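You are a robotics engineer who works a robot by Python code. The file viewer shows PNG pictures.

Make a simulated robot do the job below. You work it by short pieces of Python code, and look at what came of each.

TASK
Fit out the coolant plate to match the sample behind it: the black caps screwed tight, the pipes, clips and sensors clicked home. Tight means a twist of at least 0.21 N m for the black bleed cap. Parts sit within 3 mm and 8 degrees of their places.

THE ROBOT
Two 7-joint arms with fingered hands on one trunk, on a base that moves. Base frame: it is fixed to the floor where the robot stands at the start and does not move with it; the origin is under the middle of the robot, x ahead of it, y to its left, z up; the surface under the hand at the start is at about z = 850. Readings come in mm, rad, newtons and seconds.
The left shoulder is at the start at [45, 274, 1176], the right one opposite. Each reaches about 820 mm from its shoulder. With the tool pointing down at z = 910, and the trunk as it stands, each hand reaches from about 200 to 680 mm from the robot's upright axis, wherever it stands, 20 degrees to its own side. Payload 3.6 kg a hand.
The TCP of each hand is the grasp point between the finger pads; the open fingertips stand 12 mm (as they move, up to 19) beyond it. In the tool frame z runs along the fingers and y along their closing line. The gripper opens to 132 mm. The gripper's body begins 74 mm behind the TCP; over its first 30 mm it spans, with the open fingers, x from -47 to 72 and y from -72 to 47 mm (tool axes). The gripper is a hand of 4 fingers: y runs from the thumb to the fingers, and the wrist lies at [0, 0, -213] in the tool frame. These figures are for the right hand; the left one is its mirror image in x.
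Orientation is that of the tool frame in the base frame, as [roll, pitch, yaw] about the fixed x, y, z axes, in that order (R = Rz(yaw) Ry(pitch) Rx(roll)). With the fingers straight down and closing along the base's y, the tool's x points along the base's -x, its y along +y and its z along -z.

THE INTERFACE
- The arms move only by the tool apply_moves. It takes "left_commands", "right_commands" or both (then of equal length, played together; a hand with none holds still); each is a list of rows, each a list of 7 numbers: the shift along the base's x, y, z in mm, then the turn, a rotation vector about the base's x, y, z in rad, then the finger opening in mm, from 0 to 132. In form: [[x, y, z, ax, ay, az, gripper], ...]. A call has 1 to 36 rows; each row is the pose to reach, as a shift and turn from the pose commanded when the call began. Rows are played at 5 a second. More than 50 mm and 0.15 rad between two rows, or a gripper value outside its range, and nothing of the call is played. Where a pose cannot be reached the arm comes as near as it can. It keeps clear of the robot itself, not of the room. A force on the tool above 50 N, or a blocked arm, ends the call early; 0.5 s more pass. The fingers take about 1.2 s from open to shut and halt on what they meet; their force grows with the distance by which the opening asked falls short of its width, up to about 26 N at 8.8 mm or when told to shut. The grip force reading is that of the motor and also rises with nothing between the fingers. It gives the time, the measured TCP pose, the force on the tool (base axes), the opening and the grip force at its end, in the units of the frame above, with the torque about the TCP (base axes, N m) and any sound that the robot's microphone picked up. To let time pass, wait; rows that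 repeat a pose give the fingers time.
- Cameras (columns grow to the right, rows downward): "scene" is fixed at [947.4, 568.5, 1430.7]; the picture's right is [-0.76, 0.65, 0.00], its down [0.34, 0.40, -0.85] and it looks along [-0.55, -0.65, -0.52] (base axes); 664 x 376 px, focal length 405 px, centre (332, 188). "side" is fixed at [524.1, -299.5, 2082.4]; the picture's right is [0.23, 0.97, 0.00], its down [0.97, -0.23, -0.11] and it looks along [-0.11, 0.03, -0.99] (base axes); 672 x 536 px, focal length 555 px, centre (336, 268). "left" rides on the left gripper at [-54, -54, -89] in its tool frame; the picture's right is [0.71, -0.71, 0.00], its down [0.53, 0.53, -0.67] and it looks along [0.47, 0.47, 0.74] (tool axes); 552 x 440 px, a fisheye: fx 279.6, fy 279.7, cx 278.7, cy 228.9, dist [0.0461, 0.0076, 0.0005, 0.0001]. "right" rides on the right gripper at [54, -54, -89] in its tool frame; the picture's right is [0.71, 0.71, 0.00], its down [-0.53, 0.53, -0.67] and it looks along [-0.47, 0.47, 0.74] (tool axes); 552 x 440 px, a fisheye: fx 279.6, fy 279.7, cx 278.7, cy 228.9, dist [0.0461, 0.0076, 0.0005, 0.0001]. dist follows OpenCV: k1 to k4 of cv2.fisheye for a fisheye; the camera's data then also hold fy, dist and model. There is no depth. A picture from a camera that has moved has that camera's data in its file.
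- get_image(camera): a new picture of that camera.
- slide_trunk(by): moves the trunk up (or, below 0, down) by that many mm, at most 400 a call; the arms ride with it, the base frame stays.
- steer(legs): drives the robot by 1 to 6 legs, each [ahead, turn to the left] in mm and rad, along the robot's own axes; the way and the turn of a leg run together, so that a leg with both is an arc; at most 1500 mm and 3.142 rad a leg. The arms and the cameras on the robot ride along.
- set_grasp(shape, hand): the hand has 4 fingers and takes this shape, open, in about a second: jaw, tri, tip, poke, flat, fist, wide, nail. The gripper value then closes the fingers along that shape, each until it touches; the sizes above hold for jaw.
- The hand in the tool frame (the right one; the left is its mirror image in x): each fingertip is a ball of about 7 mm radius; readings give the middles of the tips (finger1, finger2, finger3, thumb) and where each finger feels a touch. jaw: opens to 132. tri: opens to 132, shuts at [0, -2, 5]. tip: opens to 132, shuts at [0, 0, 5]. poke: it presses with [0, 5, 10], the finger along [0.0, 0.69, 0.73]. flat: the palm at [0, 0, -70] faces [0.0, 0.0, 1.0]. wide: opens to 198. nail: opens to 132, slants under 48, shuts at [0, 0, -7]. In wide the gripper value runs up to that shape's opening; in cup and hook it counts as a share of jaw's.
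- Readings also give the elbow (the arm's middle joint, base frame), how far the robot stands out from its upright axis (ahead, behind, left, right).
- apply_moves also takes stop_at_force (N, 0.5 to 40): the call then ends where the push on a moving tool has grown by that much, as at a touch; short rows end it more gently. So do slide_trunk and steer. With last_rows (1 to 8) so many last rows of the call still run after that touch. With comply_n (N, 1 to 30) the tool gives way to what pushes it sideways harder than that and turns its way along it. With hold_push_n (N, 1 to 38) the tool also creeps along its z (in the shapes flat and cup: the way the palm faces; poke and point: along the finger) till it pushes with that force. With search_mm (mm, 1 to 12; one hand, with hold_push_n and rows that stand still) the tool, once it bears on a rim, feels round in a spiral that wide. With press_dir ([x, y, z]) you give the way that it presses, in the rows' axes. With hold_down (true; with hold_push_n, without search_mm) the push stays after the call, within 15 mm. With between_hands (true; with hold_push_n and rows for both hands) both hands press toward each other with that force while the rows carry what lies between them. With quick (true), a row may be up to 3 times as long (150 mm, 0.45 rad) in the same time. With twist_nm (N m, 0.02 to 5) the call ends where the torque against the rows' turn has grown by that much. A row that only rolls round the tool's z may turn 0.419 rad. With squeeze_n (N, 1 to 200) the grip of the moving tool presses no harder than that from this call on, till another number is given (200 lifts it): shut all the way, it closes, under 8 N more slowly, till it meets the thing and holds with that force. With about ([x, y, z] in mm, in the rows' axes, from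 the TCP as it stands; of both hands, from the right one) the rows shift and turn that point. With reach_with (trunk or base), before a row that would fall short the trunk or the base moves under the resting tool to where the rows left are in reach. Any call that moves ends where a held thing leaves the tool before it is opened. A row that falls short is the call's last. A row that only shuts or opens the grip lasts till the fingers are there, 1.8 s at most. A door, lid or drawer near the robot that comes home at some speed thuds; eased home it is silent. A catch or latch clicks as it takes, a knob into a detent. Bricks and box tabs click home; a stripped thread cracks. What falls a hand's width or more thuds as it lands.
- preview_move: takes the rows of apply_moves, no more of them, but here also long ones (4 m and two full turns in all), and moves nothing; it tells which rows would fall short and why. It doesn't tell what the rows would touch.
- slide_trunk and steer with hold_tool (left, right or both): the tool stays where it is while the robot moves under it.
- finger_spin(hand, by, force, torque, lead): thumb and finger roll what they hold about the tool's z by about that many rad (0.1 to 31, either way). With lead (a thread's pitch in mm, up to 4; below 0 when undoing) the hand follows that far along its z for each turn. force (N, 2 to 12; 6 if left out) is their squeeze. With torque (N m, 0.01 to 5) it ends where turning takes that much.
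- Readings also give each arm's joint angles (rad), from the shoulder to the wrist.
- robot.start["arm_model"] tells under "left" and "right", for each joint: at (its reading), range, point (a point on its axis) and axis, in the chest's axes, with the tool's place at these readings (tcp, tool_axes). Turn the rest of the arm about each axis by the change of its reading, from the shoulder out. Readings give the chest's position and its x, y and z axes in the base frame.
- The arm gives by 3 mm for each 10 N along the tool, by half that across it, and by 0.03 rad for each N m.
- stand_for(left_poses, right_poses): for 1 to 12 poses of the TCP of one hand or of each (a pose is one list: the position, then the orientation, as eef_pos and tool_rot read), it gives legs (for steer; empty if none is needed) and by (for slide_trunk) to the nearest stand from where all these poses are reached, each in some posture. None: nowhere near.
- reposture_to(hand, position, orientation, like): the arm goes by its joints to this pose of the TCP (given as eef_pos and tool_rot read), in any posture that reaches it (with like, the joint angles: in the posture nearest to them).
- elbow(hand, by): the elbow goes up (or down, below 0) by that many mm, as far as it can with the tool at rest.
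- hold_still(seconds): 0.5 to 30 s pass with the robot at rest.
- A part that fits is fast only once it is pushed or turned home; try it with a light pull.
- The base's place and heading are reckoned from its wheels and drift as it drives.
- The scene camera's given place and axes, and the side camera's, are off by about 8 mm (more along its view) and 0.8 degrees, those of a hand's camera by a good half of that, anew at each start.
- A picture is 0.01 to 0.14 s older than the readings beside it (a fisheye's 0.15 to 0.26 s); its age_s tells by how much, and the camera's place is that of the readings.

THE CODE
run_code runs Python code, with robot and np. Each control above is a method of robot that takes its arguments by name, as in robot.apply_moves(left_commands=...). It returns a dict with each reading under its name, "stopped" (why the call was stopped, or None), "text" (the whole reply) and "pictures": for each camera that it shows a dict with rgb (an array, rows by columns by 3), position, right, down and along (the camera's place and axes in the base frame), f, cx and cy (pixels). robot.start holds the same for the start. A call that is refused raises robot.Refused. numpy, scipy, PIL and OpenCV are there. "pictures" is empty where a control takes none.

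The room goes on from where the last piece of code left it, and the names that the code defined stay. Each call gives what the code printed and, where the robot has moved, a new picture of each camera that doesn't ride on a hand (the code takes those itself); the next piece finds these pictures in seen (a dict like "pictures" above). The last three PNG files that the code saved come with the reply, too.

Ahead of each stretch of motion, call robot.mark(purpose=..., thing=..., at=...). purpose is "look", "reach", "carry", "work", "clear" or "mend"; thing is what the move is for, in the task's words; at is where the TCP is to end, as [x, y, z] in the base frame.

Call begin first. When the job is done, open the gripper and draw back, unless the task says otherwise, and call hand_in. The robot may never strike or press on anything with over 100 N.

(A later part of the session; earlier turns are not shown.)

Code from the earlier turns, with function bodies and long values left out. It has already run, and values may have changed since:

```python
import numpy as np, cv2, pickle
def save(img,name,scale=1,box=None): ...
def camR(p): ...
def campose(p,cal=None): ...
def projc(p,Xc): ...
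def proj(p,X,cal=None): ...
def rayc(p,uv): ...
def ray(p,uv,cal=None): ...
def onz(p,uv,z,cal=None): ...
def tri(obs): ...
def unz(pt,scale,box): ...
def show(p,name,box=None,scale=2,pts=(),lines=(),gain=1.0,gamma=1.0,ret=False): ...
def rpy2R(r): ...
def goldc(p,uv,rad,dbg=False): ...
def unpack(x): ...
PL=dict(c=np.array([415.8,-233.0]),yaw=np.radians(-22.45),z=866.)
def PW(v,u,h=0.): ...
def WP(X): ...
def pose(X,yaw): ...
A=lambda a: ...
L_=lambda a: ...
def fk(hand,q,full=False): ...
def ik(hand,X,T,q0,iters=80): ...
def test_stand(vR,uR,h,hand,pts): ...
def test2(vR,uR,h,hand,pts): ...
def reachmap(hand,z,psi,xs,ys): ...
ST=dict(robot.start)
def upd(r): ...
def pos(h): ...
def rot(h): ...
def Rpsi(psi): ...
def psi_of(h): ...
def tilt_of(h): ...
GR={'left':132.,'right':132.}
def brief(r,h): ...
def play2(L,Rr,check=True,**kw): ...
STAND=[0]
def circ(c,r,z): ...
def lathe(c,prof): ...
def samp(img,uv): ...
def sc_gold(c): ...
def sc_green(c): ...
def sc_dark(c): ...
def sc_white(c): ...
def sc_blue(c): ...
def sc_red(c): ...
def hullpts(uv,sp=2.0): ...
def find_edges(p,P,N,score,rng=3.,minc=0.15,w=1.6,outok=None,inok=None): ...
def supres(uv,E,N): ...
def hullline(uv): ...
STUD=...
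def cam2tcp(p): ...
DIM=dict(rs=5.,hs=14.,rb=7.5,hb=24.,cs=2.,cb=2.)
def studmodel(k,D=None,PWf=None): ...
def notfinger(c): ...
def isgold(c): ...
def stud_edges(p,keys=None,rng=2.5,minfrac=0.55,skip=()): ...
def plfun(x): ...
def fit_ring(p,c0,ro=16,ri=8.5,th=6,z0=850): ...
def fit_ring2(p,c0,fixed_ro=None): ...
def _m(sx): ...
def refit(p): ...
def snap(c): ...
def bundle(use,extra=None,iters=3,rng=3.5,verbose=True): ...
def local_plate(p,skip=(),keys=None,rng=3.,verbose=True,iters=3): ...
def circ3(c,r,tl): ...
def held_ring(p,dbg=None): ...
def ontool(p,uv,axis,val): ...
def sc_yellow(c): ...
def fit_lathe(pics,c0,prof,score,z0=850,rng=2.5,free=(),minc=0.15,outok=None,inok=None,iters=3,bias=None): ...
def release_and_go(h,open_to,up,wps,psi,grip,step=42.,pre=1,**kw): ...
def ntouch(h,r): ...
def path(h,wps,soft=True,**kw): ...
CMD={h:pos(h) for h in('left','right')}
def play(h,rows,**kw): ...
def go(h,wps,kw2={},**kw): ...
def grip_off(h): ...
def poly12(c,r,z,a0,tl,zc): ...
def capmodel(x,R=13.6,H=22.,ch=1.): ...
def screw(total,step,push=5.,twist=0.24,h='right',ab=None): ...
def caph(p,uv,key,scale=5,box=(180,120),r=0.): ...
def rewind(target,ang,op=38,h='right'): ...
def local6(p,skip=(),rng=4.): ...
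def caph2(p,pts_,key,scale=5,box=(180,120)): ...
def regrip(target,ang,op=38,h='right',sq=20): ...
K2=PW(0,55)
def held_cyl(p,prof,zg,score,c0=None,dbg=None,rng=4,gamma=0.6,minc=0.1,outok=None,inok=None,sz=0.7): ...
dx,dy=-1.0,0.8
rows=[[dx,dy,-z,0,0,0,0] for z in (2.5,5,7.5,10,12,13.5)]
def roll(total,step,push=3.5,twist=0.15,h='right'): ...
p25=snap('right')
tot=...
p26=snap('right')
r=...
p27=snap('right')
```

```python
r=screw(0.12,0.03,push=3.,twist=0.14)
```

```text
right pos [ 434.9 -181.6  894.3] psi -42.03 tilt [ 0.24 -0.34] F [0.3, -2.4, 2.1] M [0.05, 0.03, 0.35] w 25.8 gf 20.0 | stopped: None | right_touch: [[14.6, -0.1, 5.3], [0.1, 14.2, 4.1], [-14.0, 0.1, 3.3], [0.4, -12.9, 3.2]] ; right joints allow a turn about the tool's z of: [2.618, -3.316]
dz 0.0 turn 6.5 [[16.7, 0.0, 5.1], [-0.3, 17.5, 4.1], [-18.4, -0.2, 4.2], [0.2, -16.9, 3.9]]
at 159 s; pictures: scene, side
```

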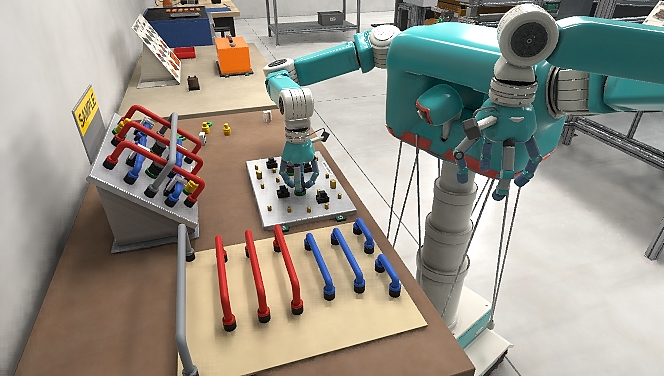

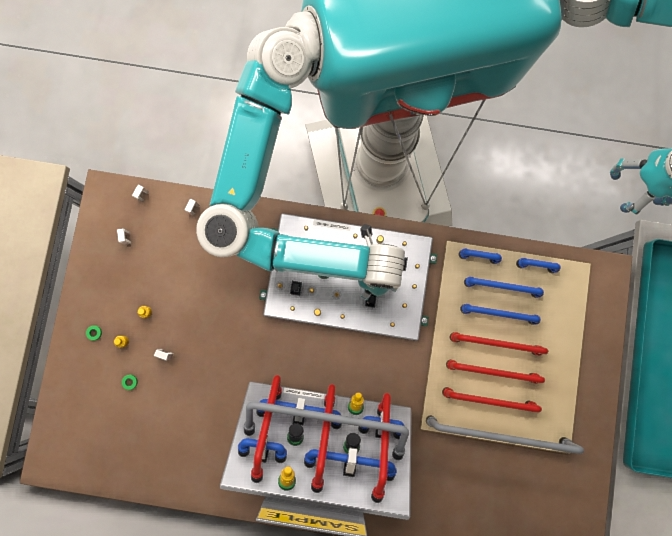

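```python
robot.mark(purpose='clear',thing='second black cap',at=[380,-400,1010])
r=play('right',[[0,0,0,0,0,0,40]])
p=pos('right')
r=go('right',[[p[0],p[1],965],[380,-400,1010]],psi=15,grip=46,turn=(0.2,1.0),gspan=(0.3,0.6),soft=False)
PL0={k:np.copy(v) for k,v in PL.items()}
ps2=snap('side'); pc2=snap('scene')
tg=PW(-380,-20); x0,y0,h0=ST['robot x, y, heading']
a=np.arctan2(tg[1]-y0,tg[0]-x0); dist=np.hypot(tg[1]-y0,tg[0]-x0); print(tg,np.degrees(a),dist)
robot.mark(purpose='reach',thing='green rings for the sensors',at=[380+tg[0],-400+tg[1],1010])
r=upd(robot.steer(legs=[[0,float(a-h0)],[float(dist),0],[0,float(-a)]])); print(r['text'])
STAND[0]=1
for h in CMD: CMD[h]=pos(h)
```

```text
right pos [ 434.5 -183.2  894.3] psi -42.66 tilt [ 0.23 -0.26] F [0.2, 1.1, -0.3] M [0.01, -0.03, 0.0] w 40.0 gf 0.0 | stopped: None | right joints allow a turn about the tool's z of: [2.618, -3.316]
right pos [ 380.4 -399.5 1011.2] psi 14.87 tilt [-0.26  0.08] F [0.2, -0.3, -0.5] M [-0.01, -0.01, 0.03] w 46.0 gf 0.1 | stopped: None | right joints allow a turn about the tool's z of: [4.014, -1.92]
[  56.6526789  -107.36320108  866.06580825] -61.580389621576934 122.1886805303508
t: 170.6
left_eef_pos: [447.2, 197.7, 1110.7]
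left_tool_rot: [-3.14, -0.005, -2.331]
left_contact_force: [0.3, -0.3, -0.6]
left_moment: [-0.02, -0.05, -0.01]
left_width: 69.9
left_finger_force: 0.0
left_shape: jaw
left_fingertips: [[-41.5, 0.0, 4.9], [0.0, 41.3, 4.8], [41.5, 0.2, 5.2], [0.3, -42.6, 4.8]]
left_joint angles: [1.717, 1.396, -1.271, 1.965, -1.168, 1.676, 0.178]
left_elbow: [255.3, 413.9, 1281.6]
right_eef_pos: [449.0, -500.7, 1008.7]
right_tool_rot: [3.137, 0.003, -2.857]
right_contact_force: [-1.0, 1.2, -0.6]
right_moment: [0.04, -0.01, 0.02]
right_width: 46.0
right_finger_force: 0.1
right_shape: jaw
right_fingertips: [[28.8, -0.6, 5.5], [0.0, 28.9, 4.8], [-29.9, 0.0, 4.1], [-0.3, -30.0, 5.2]]
right_joint angles: [0.895, 1.539, -0.665, 2.04, 1.716, -1.669, -1.084]
right_elbow: [226.0, -684.4, 1190.1]
trunk travel left (down, up): [-432.0, 244.0]
robot x, y, heading: [56.4, -105.9, 0.026]
stands out: [505.0, 260.0, 589.0, 641.0]
chest position: [65.9, -111.5, 1154.9]
chest axes: [[0.9993, 0.0277, -0.0269], [-0.0277, 0.9996, 0.0], [0.0269, 0.0007, 0.9996]]
at 171 s; pictures: scene, side
```

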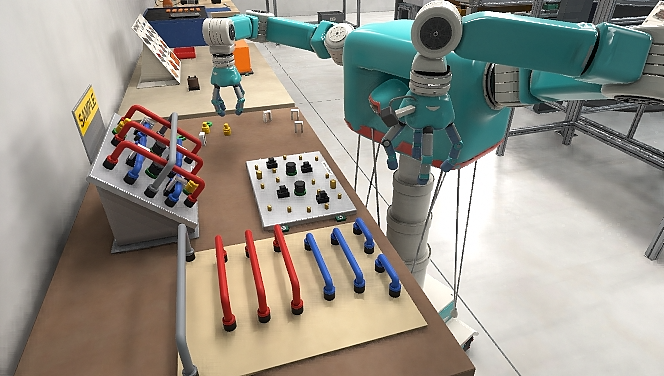

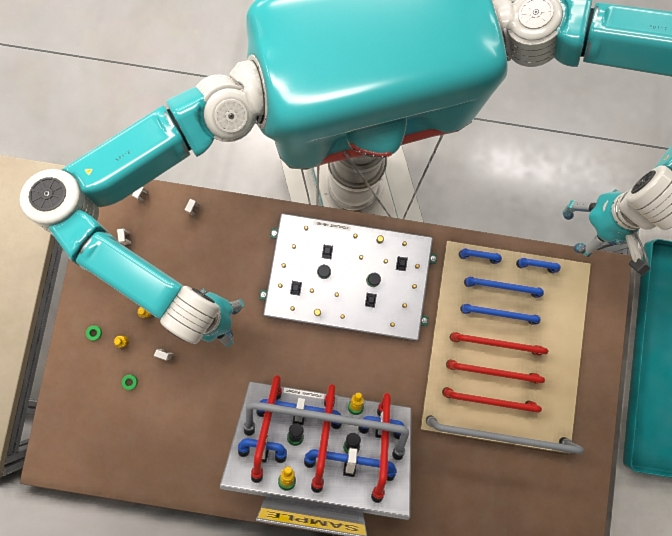

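```python
p28=snap('right'); pl2=snap('left')
show(p28,'a.png',scale=2,lines=[hullline(proj(p28,studmodel(k))) for k in STUD])
show(pl2,'b.png',scale=2,lines=[hullline(proj(pl2,studmodel(k))) for k in STUD])
q=robot.get_image(camera='side')['pictures']['side']; print(q['position'],q['right'])
```

```text
[ 524.1 -299.5 2082.4] [0.2293 0.9733 0.    ]
at 171 s; pictures: a.png, b.png
```

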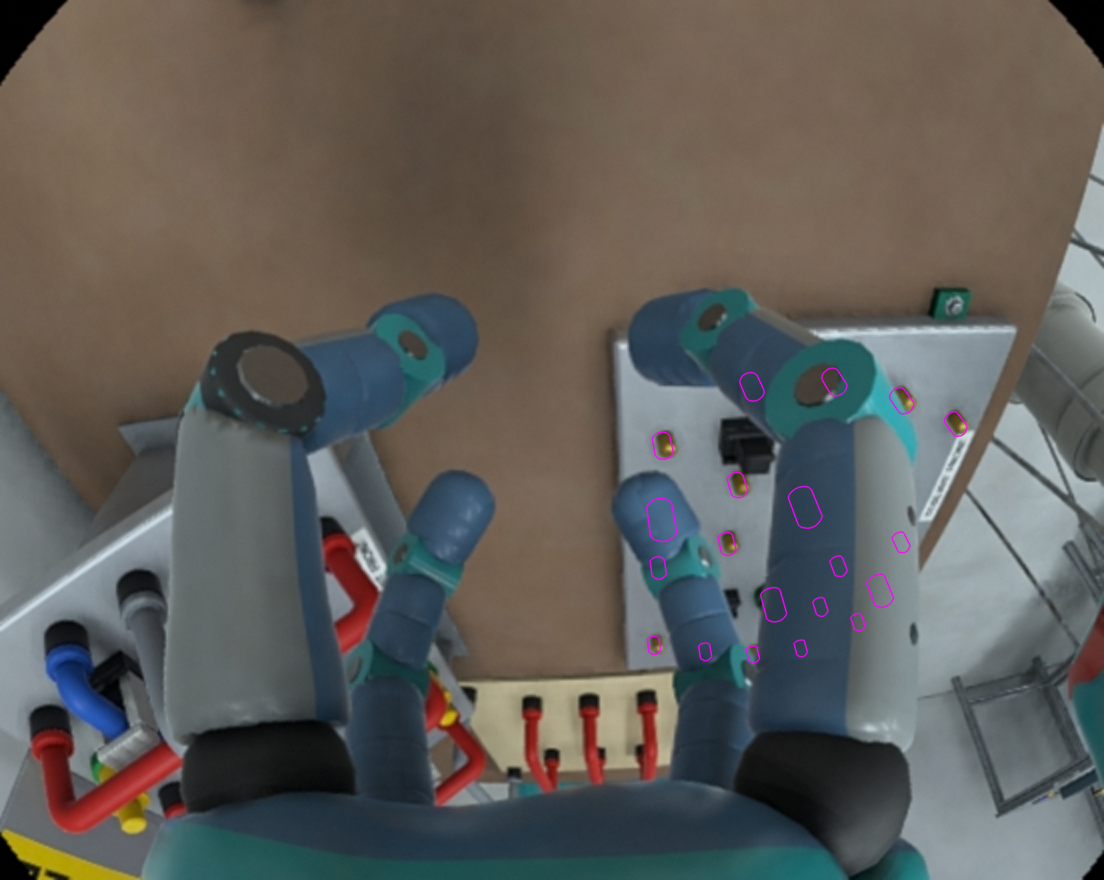

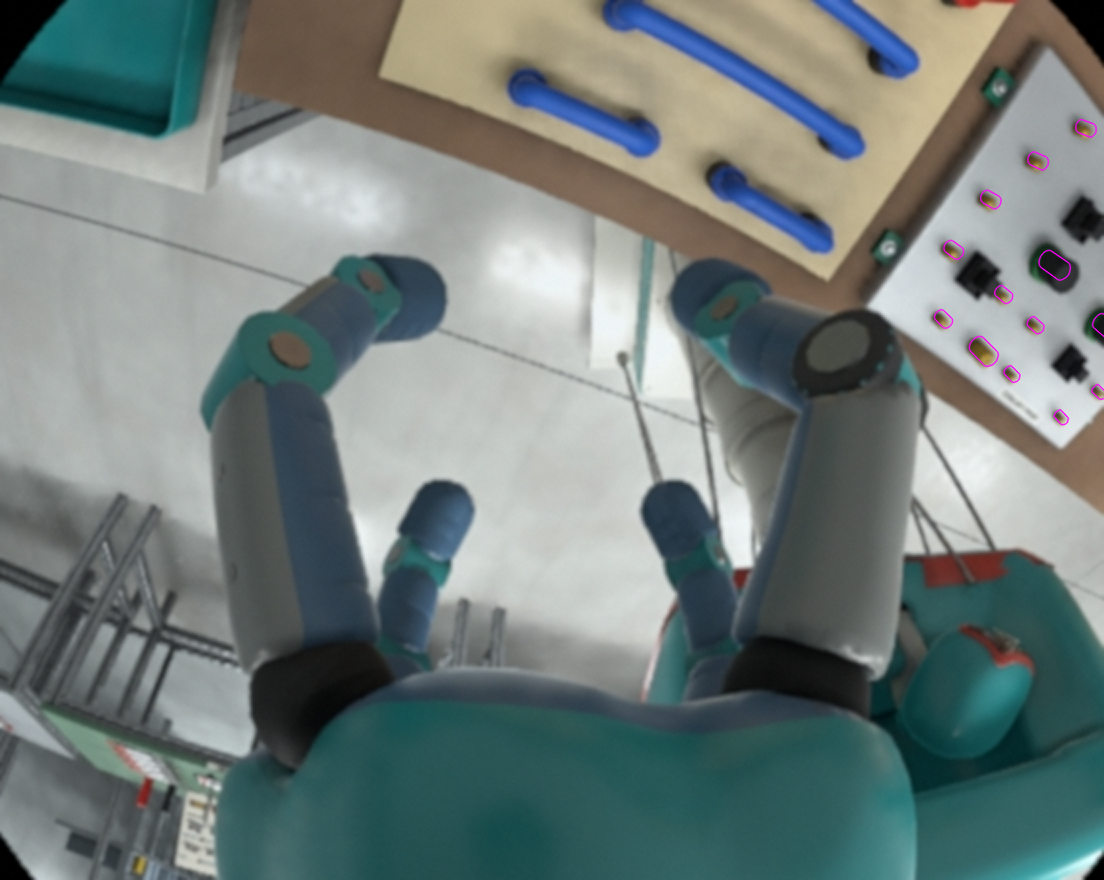

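```python
LP_={}
for k,X in {'ring3':(407.9,-805.3),'ring4':(531.2,-750.0),'sen1':(389.5,-686.0),'sen2':(440.6,-747.0)}.items(): LP_[k]=WP(np.r_[X,850.])[:2]
xp=local_plate(p28,skip=('K1','K2','bl1a')); xq=local_plate(pl2,skip=('K1','K2'))
PL.update(c=xp[:2].copy(),yaw=0.5*(xp[2]+PL['yaw']))
X=PW(*LP_['ring4'])[:2]
robot.mark(purpose='reach',thing='green ring for the far sensor',at=[*X,862.5])
r=go('right',[[*X,950],[*X,868]],psi=15,grip=46,rr=60)
p29=snap('right'); show(p29,'a.png',scale=2)
def ringfit(p,X):
    x=fit_lathe([p],X,lambda:[(16,0),(16,7.7)],sc_green,rng=6,outok=notfinger); print('ring',x.round(2),(x[:2]-pos('right')[:2]).round(2)); return x
x=ringfit(p29,X)
```

```text
studs ['bl2a', 'bs2b', 'r1f', 'r1n', 'r3f'] shift [-2.17  0.95 -0.92] yaw 0.05 rms 0.2
studs ['S1', 'bl1b', 'bl2b', 'bs1a', 'bs1b', 'gb', 'r1n', 'r2n', 'r3f', 'r3n'] shift [-2.57  0.37 -2.65] yaw 0.14 rms 0.3
right pos [ 528.5 -748.8  868. ] psi 15.27 tilt [-0.15  0.11] F [0.6, -0.9, 0.0] M [-0.02, 0.01, -0.02] w 46.0 gf 0.0 | stopped: None | right joints allow a turn about the tool's z of: [5.061, -0.873]
ring [ 530.09 -748.74] [1.59 0.06]
at 173 s; pictures: scene, side, a.png
```

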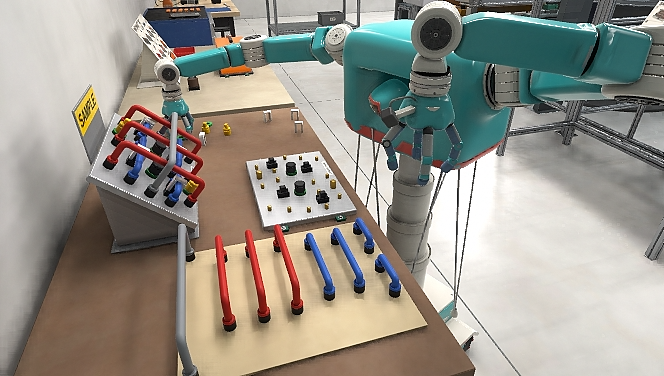

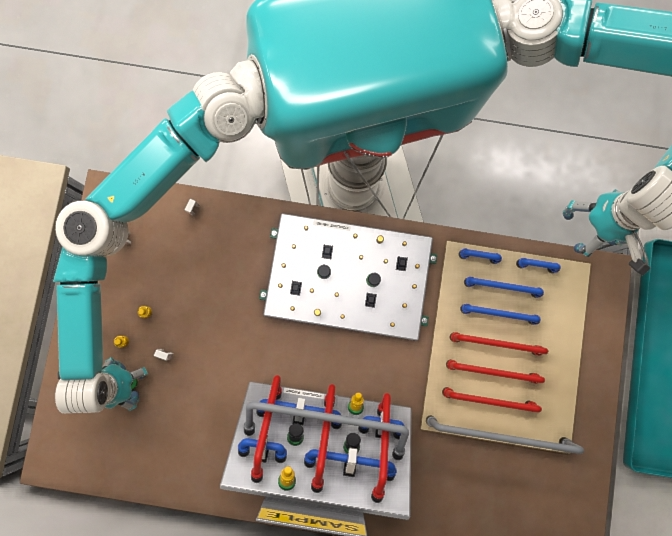

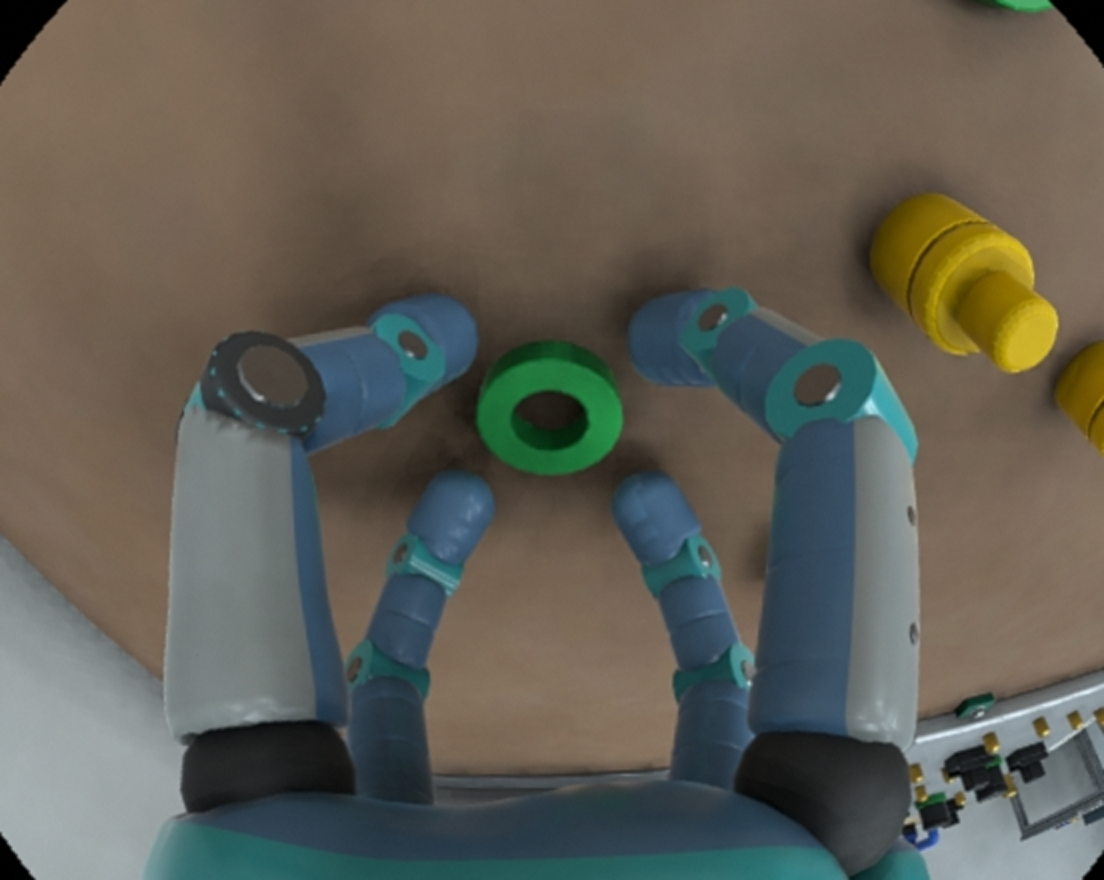

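```python
def ring_pick(d):
    r=play('right',[[d[0],d[1],d[2]*0.6,0,0,0,46],[*d,0,0,0,46],[*d,0,0,0,20]],squeeze_n=9)
    assert 25<ST['right_width']<34 and all(isinstance(t,list) for t in r['right_touch'])
ring_pick([1.5,0.1,-5.7])
S2=PW(*STUD['S2'])
robot.mark(purpose='carry',thing='green ring for the far sensor',at=[S2[0],S2[1],878.])
p=pos('right'); via=PW(140,-250)
r=go('right',[[p[0],p[1],938],[via[0],via[1],938],[S2[0],S2[1],936],[S2[0],S2[1],908]],psi=22.5,rr=40)
p30=snap('right')
xp=local_plate(p30,skip=('K2','K1','S2'),rng=5); xr=held_ring(p30,'a.png')
need=plfun(xp)(*STUD['S2'])-xr[:3]; print('need',need.round(2))
show(p30,'b.png',scale=2,lines=[hullline(proj(p30,studmodel(k,DIM,plfun(xp)))) for k in STUD])
```

```text
right pos [ 530.8 -748.9  863.7] psi 15.27 tilt [-0.15  0.11] F [-0.2, 0.4, 0.2] M [-0.04, 0.01, 0.02] w 27.9 gf 6.2 | stopped: None | right_touch: [[14.6, -0.6, 5.0], [-0.1, 16.0, 5.2], [-15.3, 0.2, 4.0], [0.5, -14.5, 5.3]] ; right joints allow a turn about the tool's z of: [5.061, -0.873]
right pos [ 476.8 -318.4  907.4] psi 21.98 tilt [-0.23 -0.05] F [0.2, -0.5, 0.0] M [0.01, 0.01, 0.0] w 26.5 gf 6.9 | stopped: None | right_touch: [[14.3, -0.1, 5.4], [-0.2, 15.7, 5.1], [-15.3, -0.5, 3.6], [0.2, -13.9, 4.8]] ; right joints allow a turn about the tool's z of: [3.84, -2.269]
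studs ['S1', 'bl1b', 'bl2a', 'bl2b', 'bs2b', 'r1f', 'r2f', 'r2n', 'r3f', 'r3n'] shift [ 0.7  -0.21 -0.8 ] yaw 0.09 rms 0.37
ring in tool [-1.15  0.45  5.61] tilt [1.  0.5] ri 8.47
need [ -1.08  -0.32 -36.52]
at 179 s; pictures: scene, side, a.png, b.png
```

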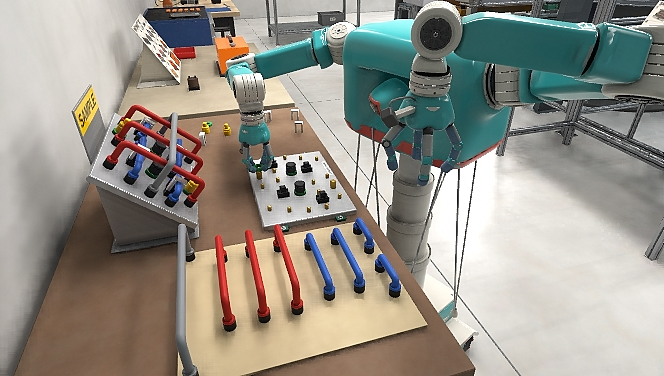

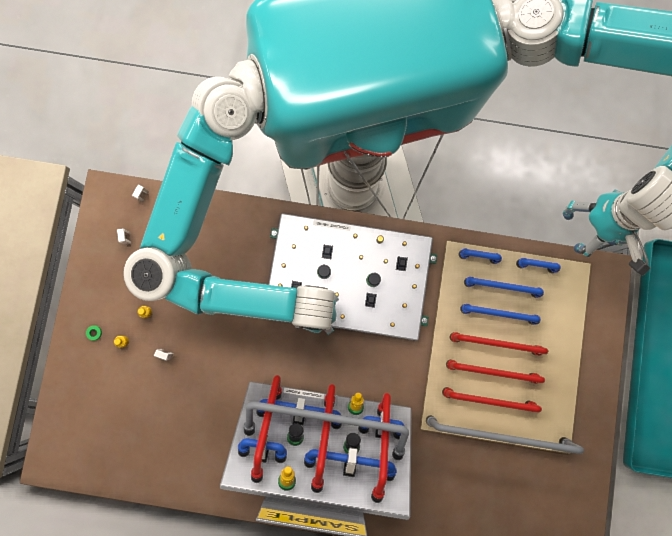

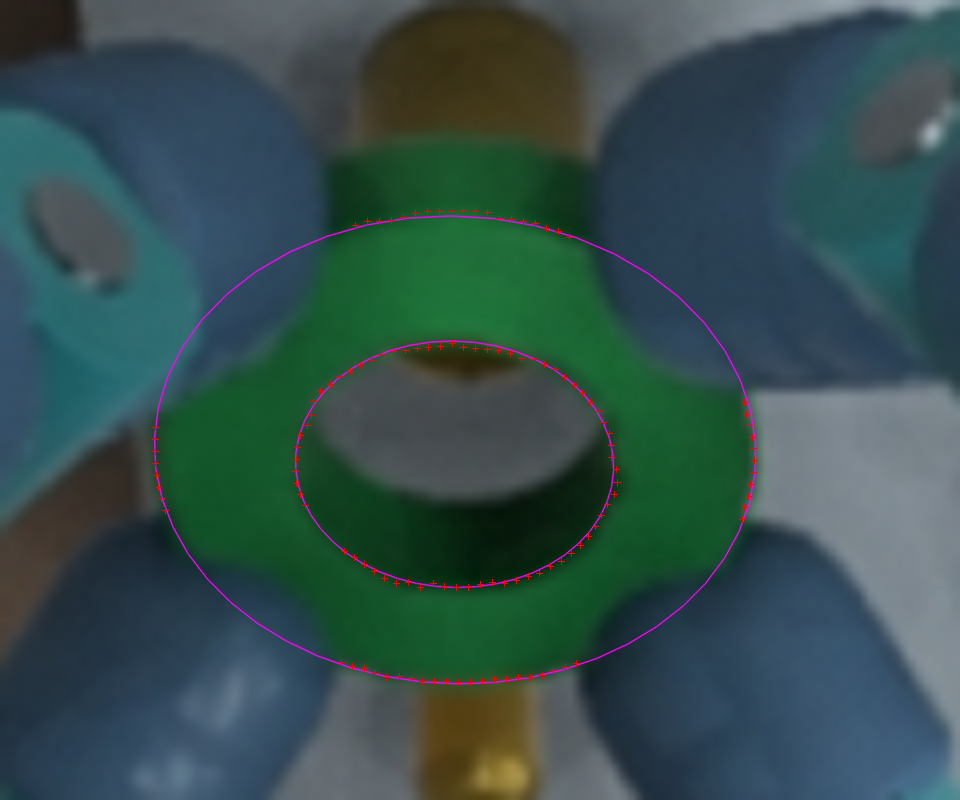

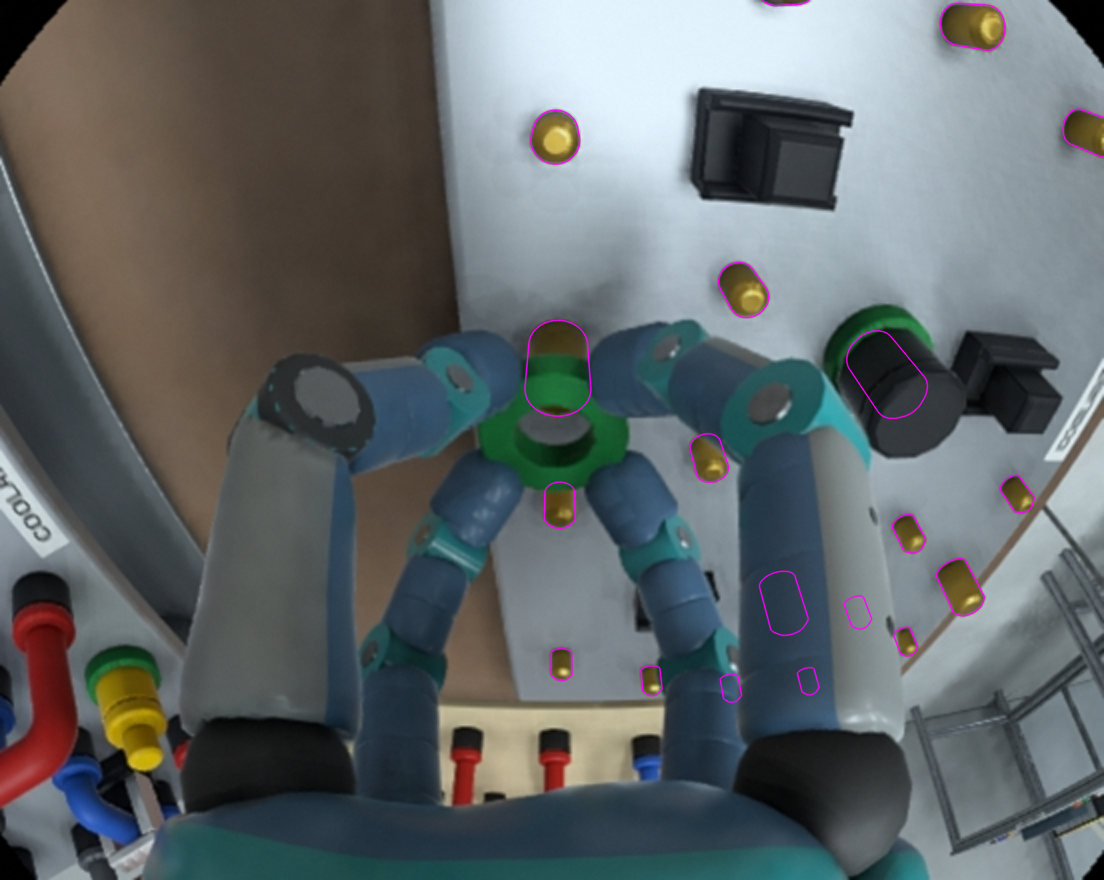

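```python
def ring_place(need):
    dz=-need[2]-7.7+1.8
    rows=[[need[0],need[1],-z,0,0,0,20] for z in (3,7,11,15,19,23,26.5,dz-1.5,dz)]
    r=play('right',rows,stop_at_force=3)
    assert pos('right')[2]<881
ring_place(need)
p31=snap('right'); show(p31,'a.png',box=(180,120,380,290),scale=5)
X=PW(*LP_['sen2'])
def senrings(x,prof): return [np.r_[proj(p29,circ(x,r,850+h)),proj(p29,circ(x,r,850+h))[:1]] for r,h in prof]
x=fit_lathe([p29],X,lambda r,h,h2:[(r,0),(r,h),(6,h2)],sc_yellow,free=[12,24,41],rng=4); print(x,X)
show(p29,'b.png',box=(425,85,540,195),scale=9,lines=senrings([440.2,-746.3],[(12,0),(12,16),(12.5,24),(7,26),(7,39),(6,40)]))
```

```text
right pos [ 474.8 -317.8  878.3] psi 21.98 tilt [-0.23 -0.05] F [2.6, 1.6, 1.6] M [0.0, -0.02, 0.02] w 26.7 gf 9.1 | stopped: stopped in row 9 (right hand): the force on the tool changed by as much as was asked; the commanded pose now lies on the row's line, as far along as the tool got | right_touch: [[13.5, -0.2, 5.3], [-0.4, 15.8, 4.9], [-16.8, 0.1, 4.3], [0.3, -15.0, 6.5]] ; right joints allow a turn about the tool's z of: [3.84, -2.269] ; stopped in row 9 (right hand): the force on the tool changed by as much as was asked; the commanded pose now lies on the row's line, as far along as the tool got
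[ 440.5070547  -746.99874762   12.29355317   20.83656761   37.71057529] [ 438.67233905 -746.0335564   866.06580825]
at 181 s; pictures: scene, side, a.png, b.png
```

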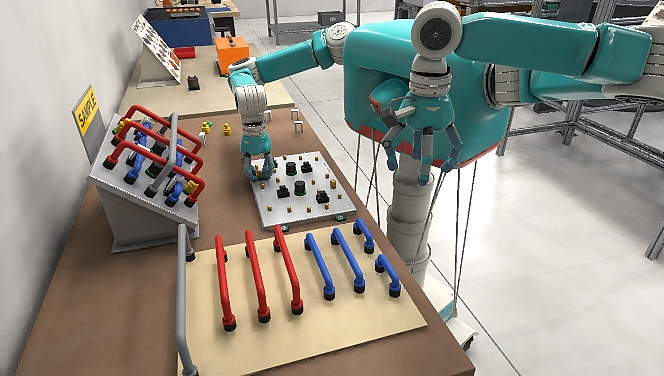

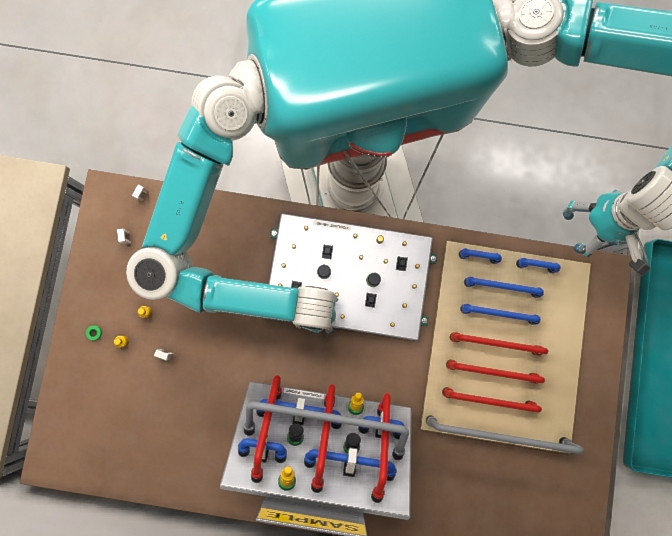

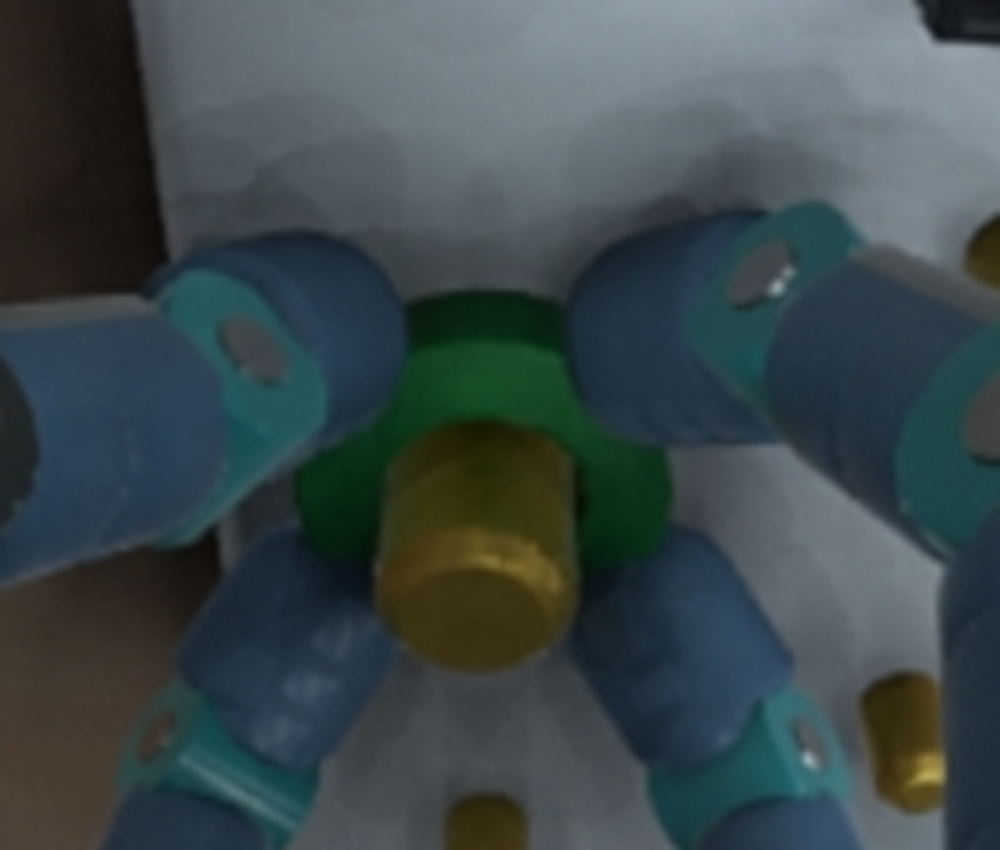

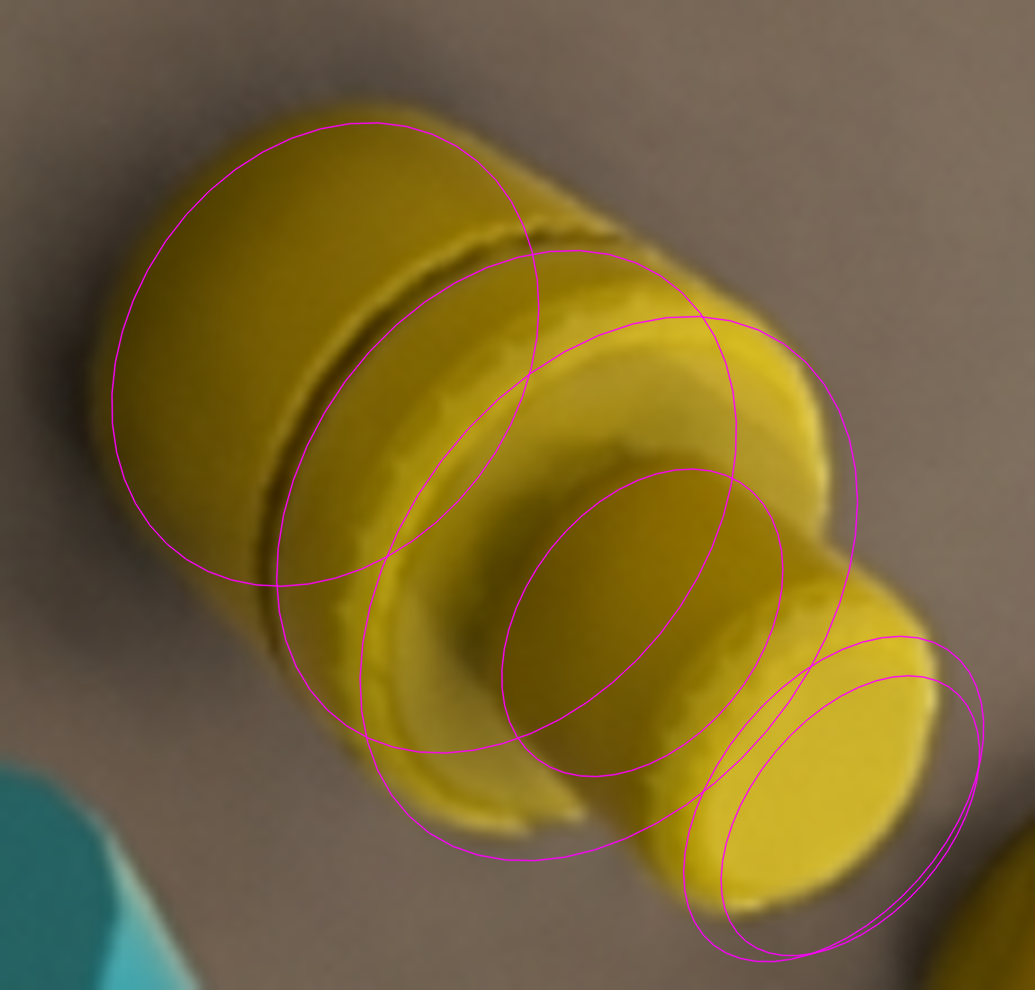

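```python
robot.mark(purpose='clear',thing='green ring for the far sensor',at=list(pos('right')+[0,0,55]))
r=play('right',[[0,0,0,0,0,0,44]])
X=np.array([440.2,-746.6])
robot.mark(purpose='reach',thing='far sensor',at=[*X,874.])
p=pos('right')
r=go('right',[[p[0],p[1],945],[*X,945],[*X,879]],psi=5,grip=43,turn=(0.15,0.8),gspan=(0.3,0.6))
p32=snap('right')
SENP=[(12.3,0),(12.3,22),(10.5,24),(7,36.5),(5.5,38)]
def senfit(p,X):
    x=fit_lathe([p],X,lambda:SENP,sc_yellow,rng=6,outok=notfinger); print('sensor',x.round(2),(x[:2]-pos('right')[:2]).round(2)); return x
x=senfit(p32,X)
show(p32,'a.png',scale=2,lines=[hullline(proj(p32,lathe([x[0],x[1],850],SENP)))])
```

```text
right pos [ 474.3 -318.3  877.8] psi 21.98 tilt [-0.23 -0.05] F [0.8, -0.5, 0.0] M [-0.02, 0.0, 0.0] w 44.3 gf 0.1 | stopped: None | right joints allow a turn about the tool's z of: [3.84, -2.269]
right pos [ 439.7 -747.1  878.6] psi 5.31 tilt [0.52 0.01] F [-0.6, -0.1, 0.4] M [0.0, -0.02, -0.04] w 44.8 gf 0.0 | stopped: None | right joints allow a turn about the tool's z of: [4.712, -1.222]
sensor [ 439.86 -746.2 ] [0.16 0.9 ]
at 187 s; pictures: scene, side, a.png
```

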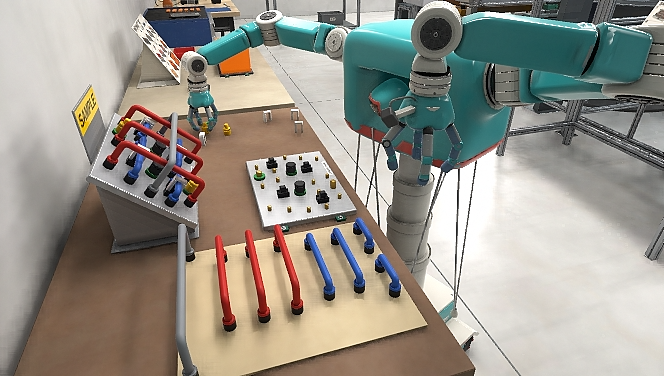

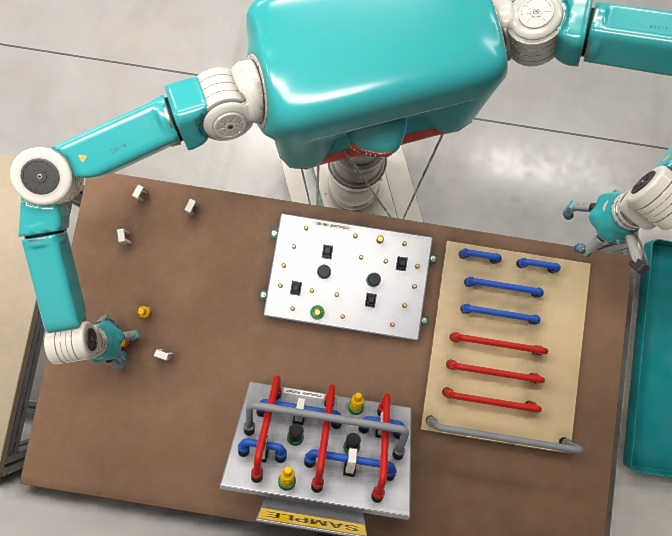

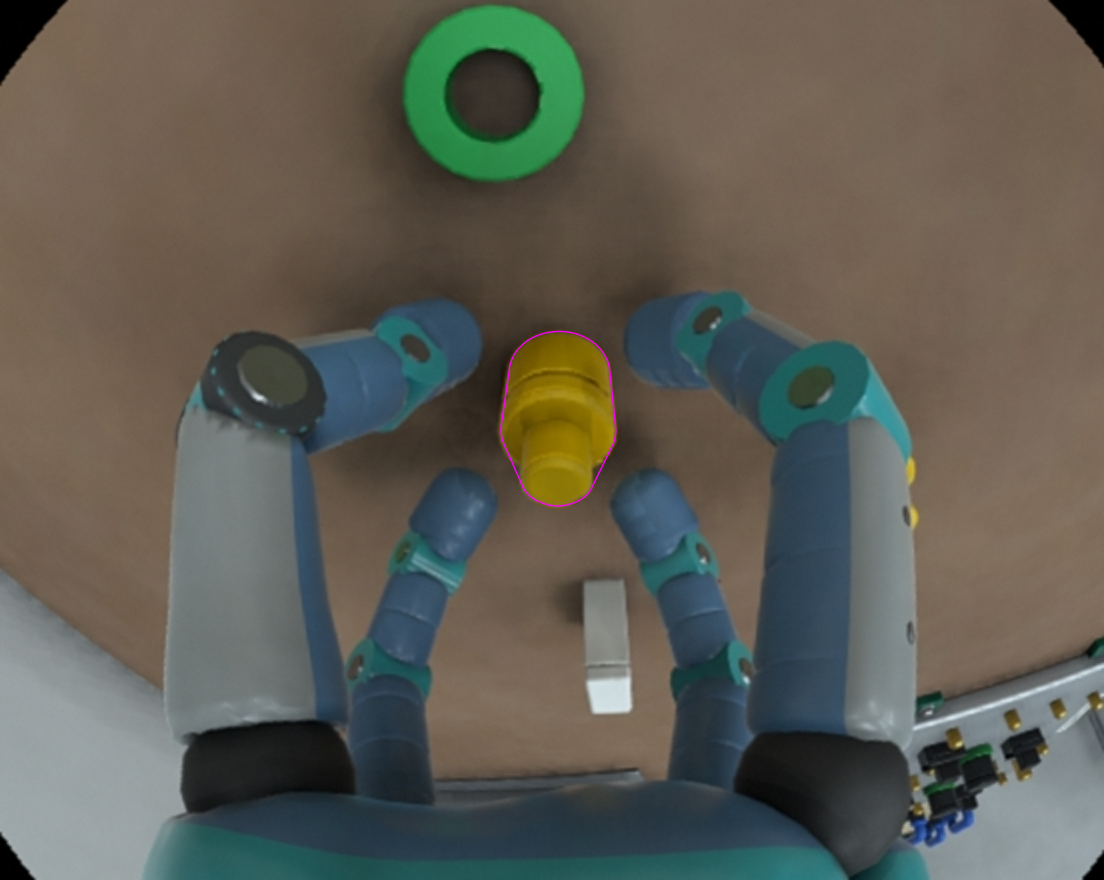

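```python
d=[0.1,0.7,-4.6]
r=play('right',[[*d,0,0,0,43],[*d,0,0,0,0]],squeeze_n=24); print(ST['right_fingertips'])
assert 17<ST['right_width']<28
zg=pos('right')[2]-850
o=Rpsi(22.5)@grip_off('right'); S2=PW(*STUD['S2'])+[0.4,0,0]
robot.mark(purpose='carry',thing='far sensor',at=[S2[0],S2[1],898.])
p=pos('right')
r=go('right',[[p[0],p[1],950],[S2[0]-o[0],S2[1]-o[1],950],[S2[0]-o[0],S2[1]-o[1],888+5+zg]],psi=22.5,turn=(0.16,0.9))
p33=snap('right')
xp=local_plate(p33,skip=('K2','K1','S2'),rng=5)
B=held_cyl(p33,SENP,zg,sc_yellow,dbg='a.png',gamma=0.8,outok=lambda c:sc_yellow(c)<0.3,sz=0.5)
need=plfun(xp)(*STUD['S2'])-B; print('need',need.round(2))
```

```text
right pos [ 439.2 -745.5  875.8] psi 5.31 tilt [0.52 0.01] F [-1.0, 0.5, -0.2] M [-0.04, -0.04, 0.04] w 22.4 gf 23.8 | stopped: None | right_touch: [[12.7, -1.0, 4.2], [0.0, 11.1, 4.8], [-12.4, 0.3, 4.4], [-0.6, -12.3, 4.1]] ; right joints allow a turn about the tool's z of: [4.712, -1.222]
[[15.2, 0.2, 4.1], [0.6, 14.8, 4.6], [-16.5, -0.2, 3.9], [0.1, -17.2, 4.8]]
right pos [ 476.2 -317.8  917.2] psi 22.44 tilt [-0.09 -0.08] F [0.6, 0.4, 0.3] M [0.01, 0.03, 0.0] w 22.7 gf 23.8 | stopped: None | right_touch: [[10.9, -0.4, 4.3], [-0.2, 11.6, 3.5], [-12.7, -0.9, 3.4], [0.1, -13.3, 4.5]] ; right joints allow a turn about the tool's z of: [3.84, -2.269]
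studs ['S1', 'bl1a', 'bl1b', 'bl2b', 'bs2b', 'r1f', 'r2n', 'r3f', 'r3n'] shift [ 0.8   0.14 -4.14] yaw -0.04 rms 0.3
part in tool [-1.37 -0.92 24.72] by tips [-0.65 -0.7 ] 103
need [ -1.27   0.49 -30.56]
at 192 s; pictures: scene, side, a.png
```

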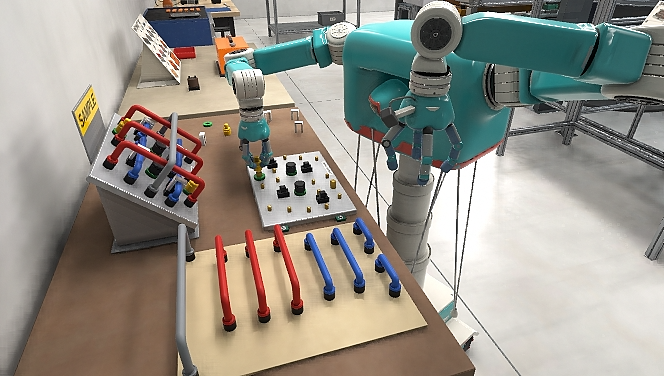

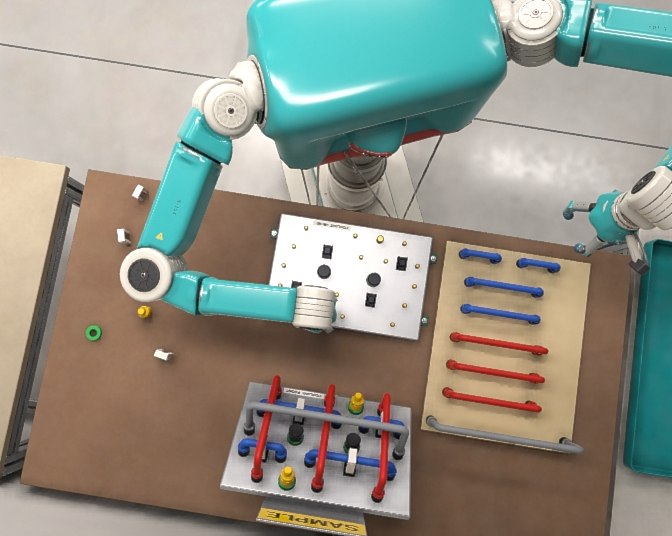

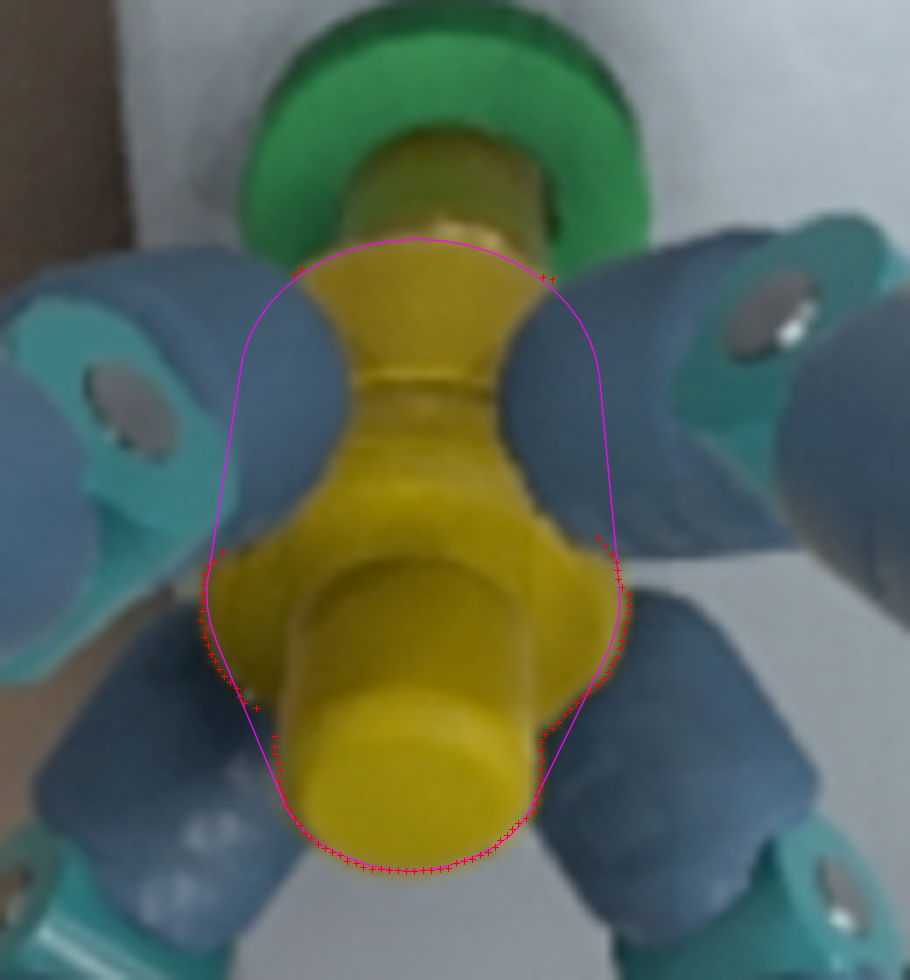

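```python
dx,dy=-1.1,0.4
robot.mark(purpose='work',thing='far sensor',at=[S2[0],S2[1],898.])
rows=[[dx,dy,-z,0,0,0,0] for z in (2.5,5,8,11,14,16.5,19,21,23,25)]
r=play('right',rows,stop_at_force=18); print(ST['right_fingertips']); print([k for k in r if not k.startswith(('left','right'))])
p34=snap('right'); show(p34,'a.png',box=(180,120,380,290),scale=5,gamma=0.8)
```

```text
right pos [ 475.5 -316.1  897.6] psi 22.67 tilt [0.17 0.03] F [-1.7, 0.6, 6.8] M [0.01, 0.04, -0.03] w 23.0 gf 23.7 | stopped: None | right_touch: [[12.0, -0.3, 4.6], [0.2, 10.7, 2.8], [-13.2, 0.4, 3.8], [-0.1, -13.8, 3.6]] ; right joints allow a turn about the tool's z of: [3.84, -2.269] ; heard: snap
[[15.2, 0.2, 4.1], [0.6, 14.8, 4.6], [-16.5, -0.2, 3.9], [-0.6, -16.2, 4.1]]
['stopped', 'text', 't', 'trunk travel left (down, up)', 'robot x, y, heading', 'stands out', 'chest position', 'chest axes', 'heard', 'pictures']
at 195 s; pictures: scene, side, a.png
```

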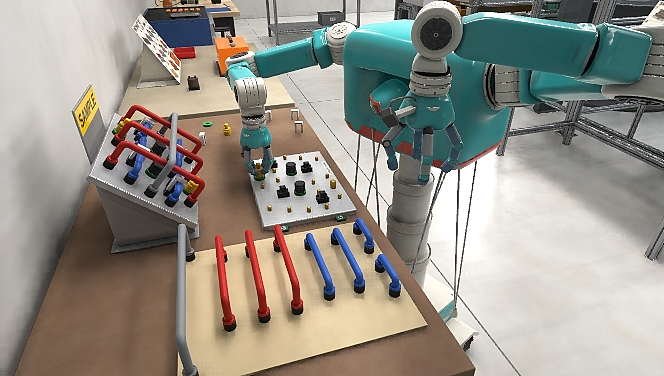

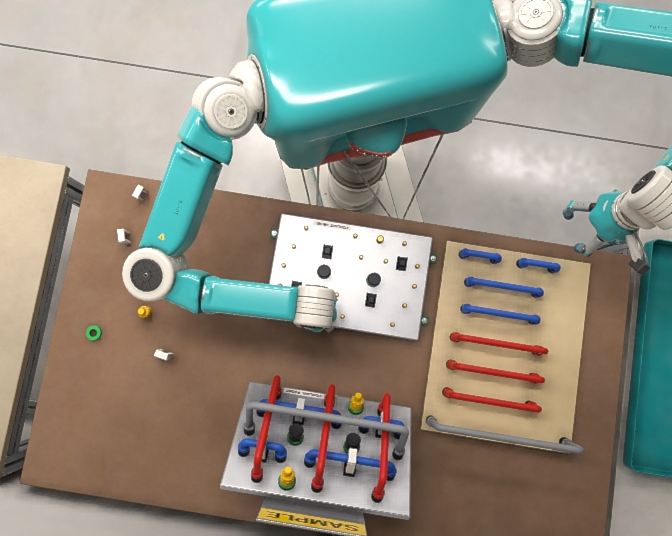

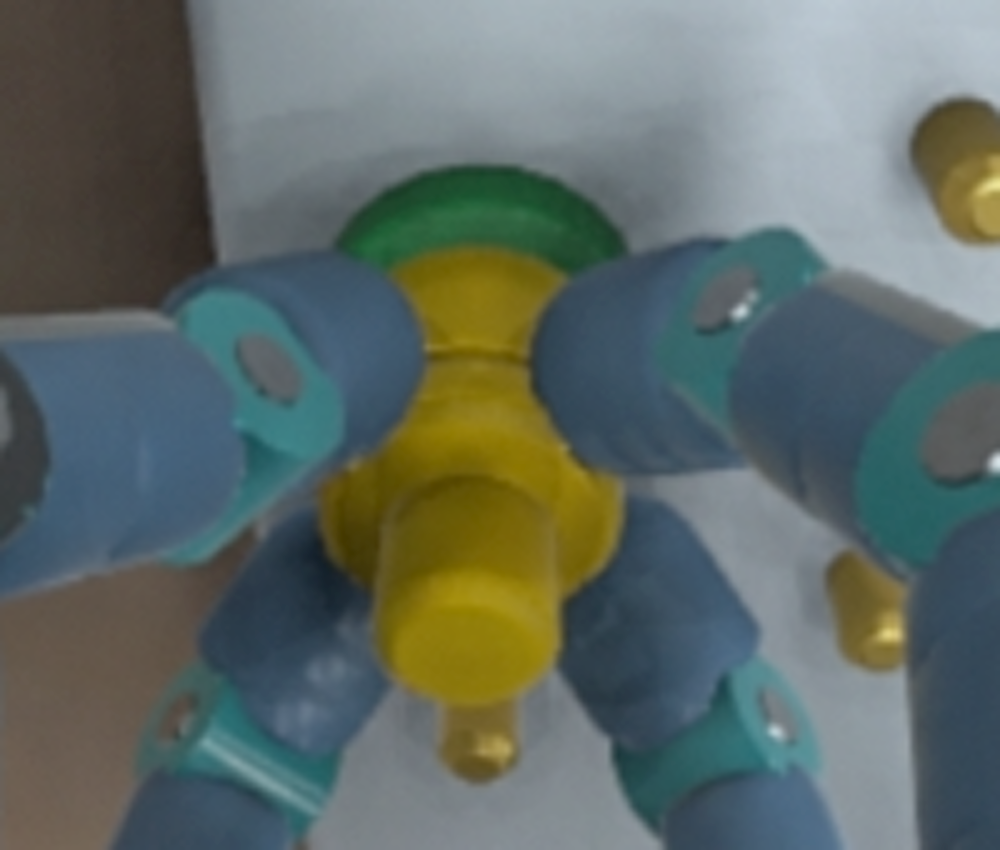

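```python
print(CMD['right'])
r=play('right',[[0,0,2,0,0,0,0],[0,0,4,0,0,0,0],[0,0,5.5,0,0,0,0]],check=False)
```

```text
[ 474.75882876 -316.59719459  893.992     ]
right pos [ 476.3 -315.9  897.6] psi 22.61 tilt [-0.07 -0.13] F [0.6, 2.1, -1.4] M [0.0, 0.0, 0.02] w 23.0 gf 23.3 | stopped: None | right_touch: [[11.6, 0.2, 3.9], [0.0, 10.7, 4.4], [-12.7, -0.6, 3.8], [0.2, -12.4, 4.2]] ; right joints allow a turn about the tool's z of: [3.84, -2.269]
at 195 s; pictures: scene, side
```

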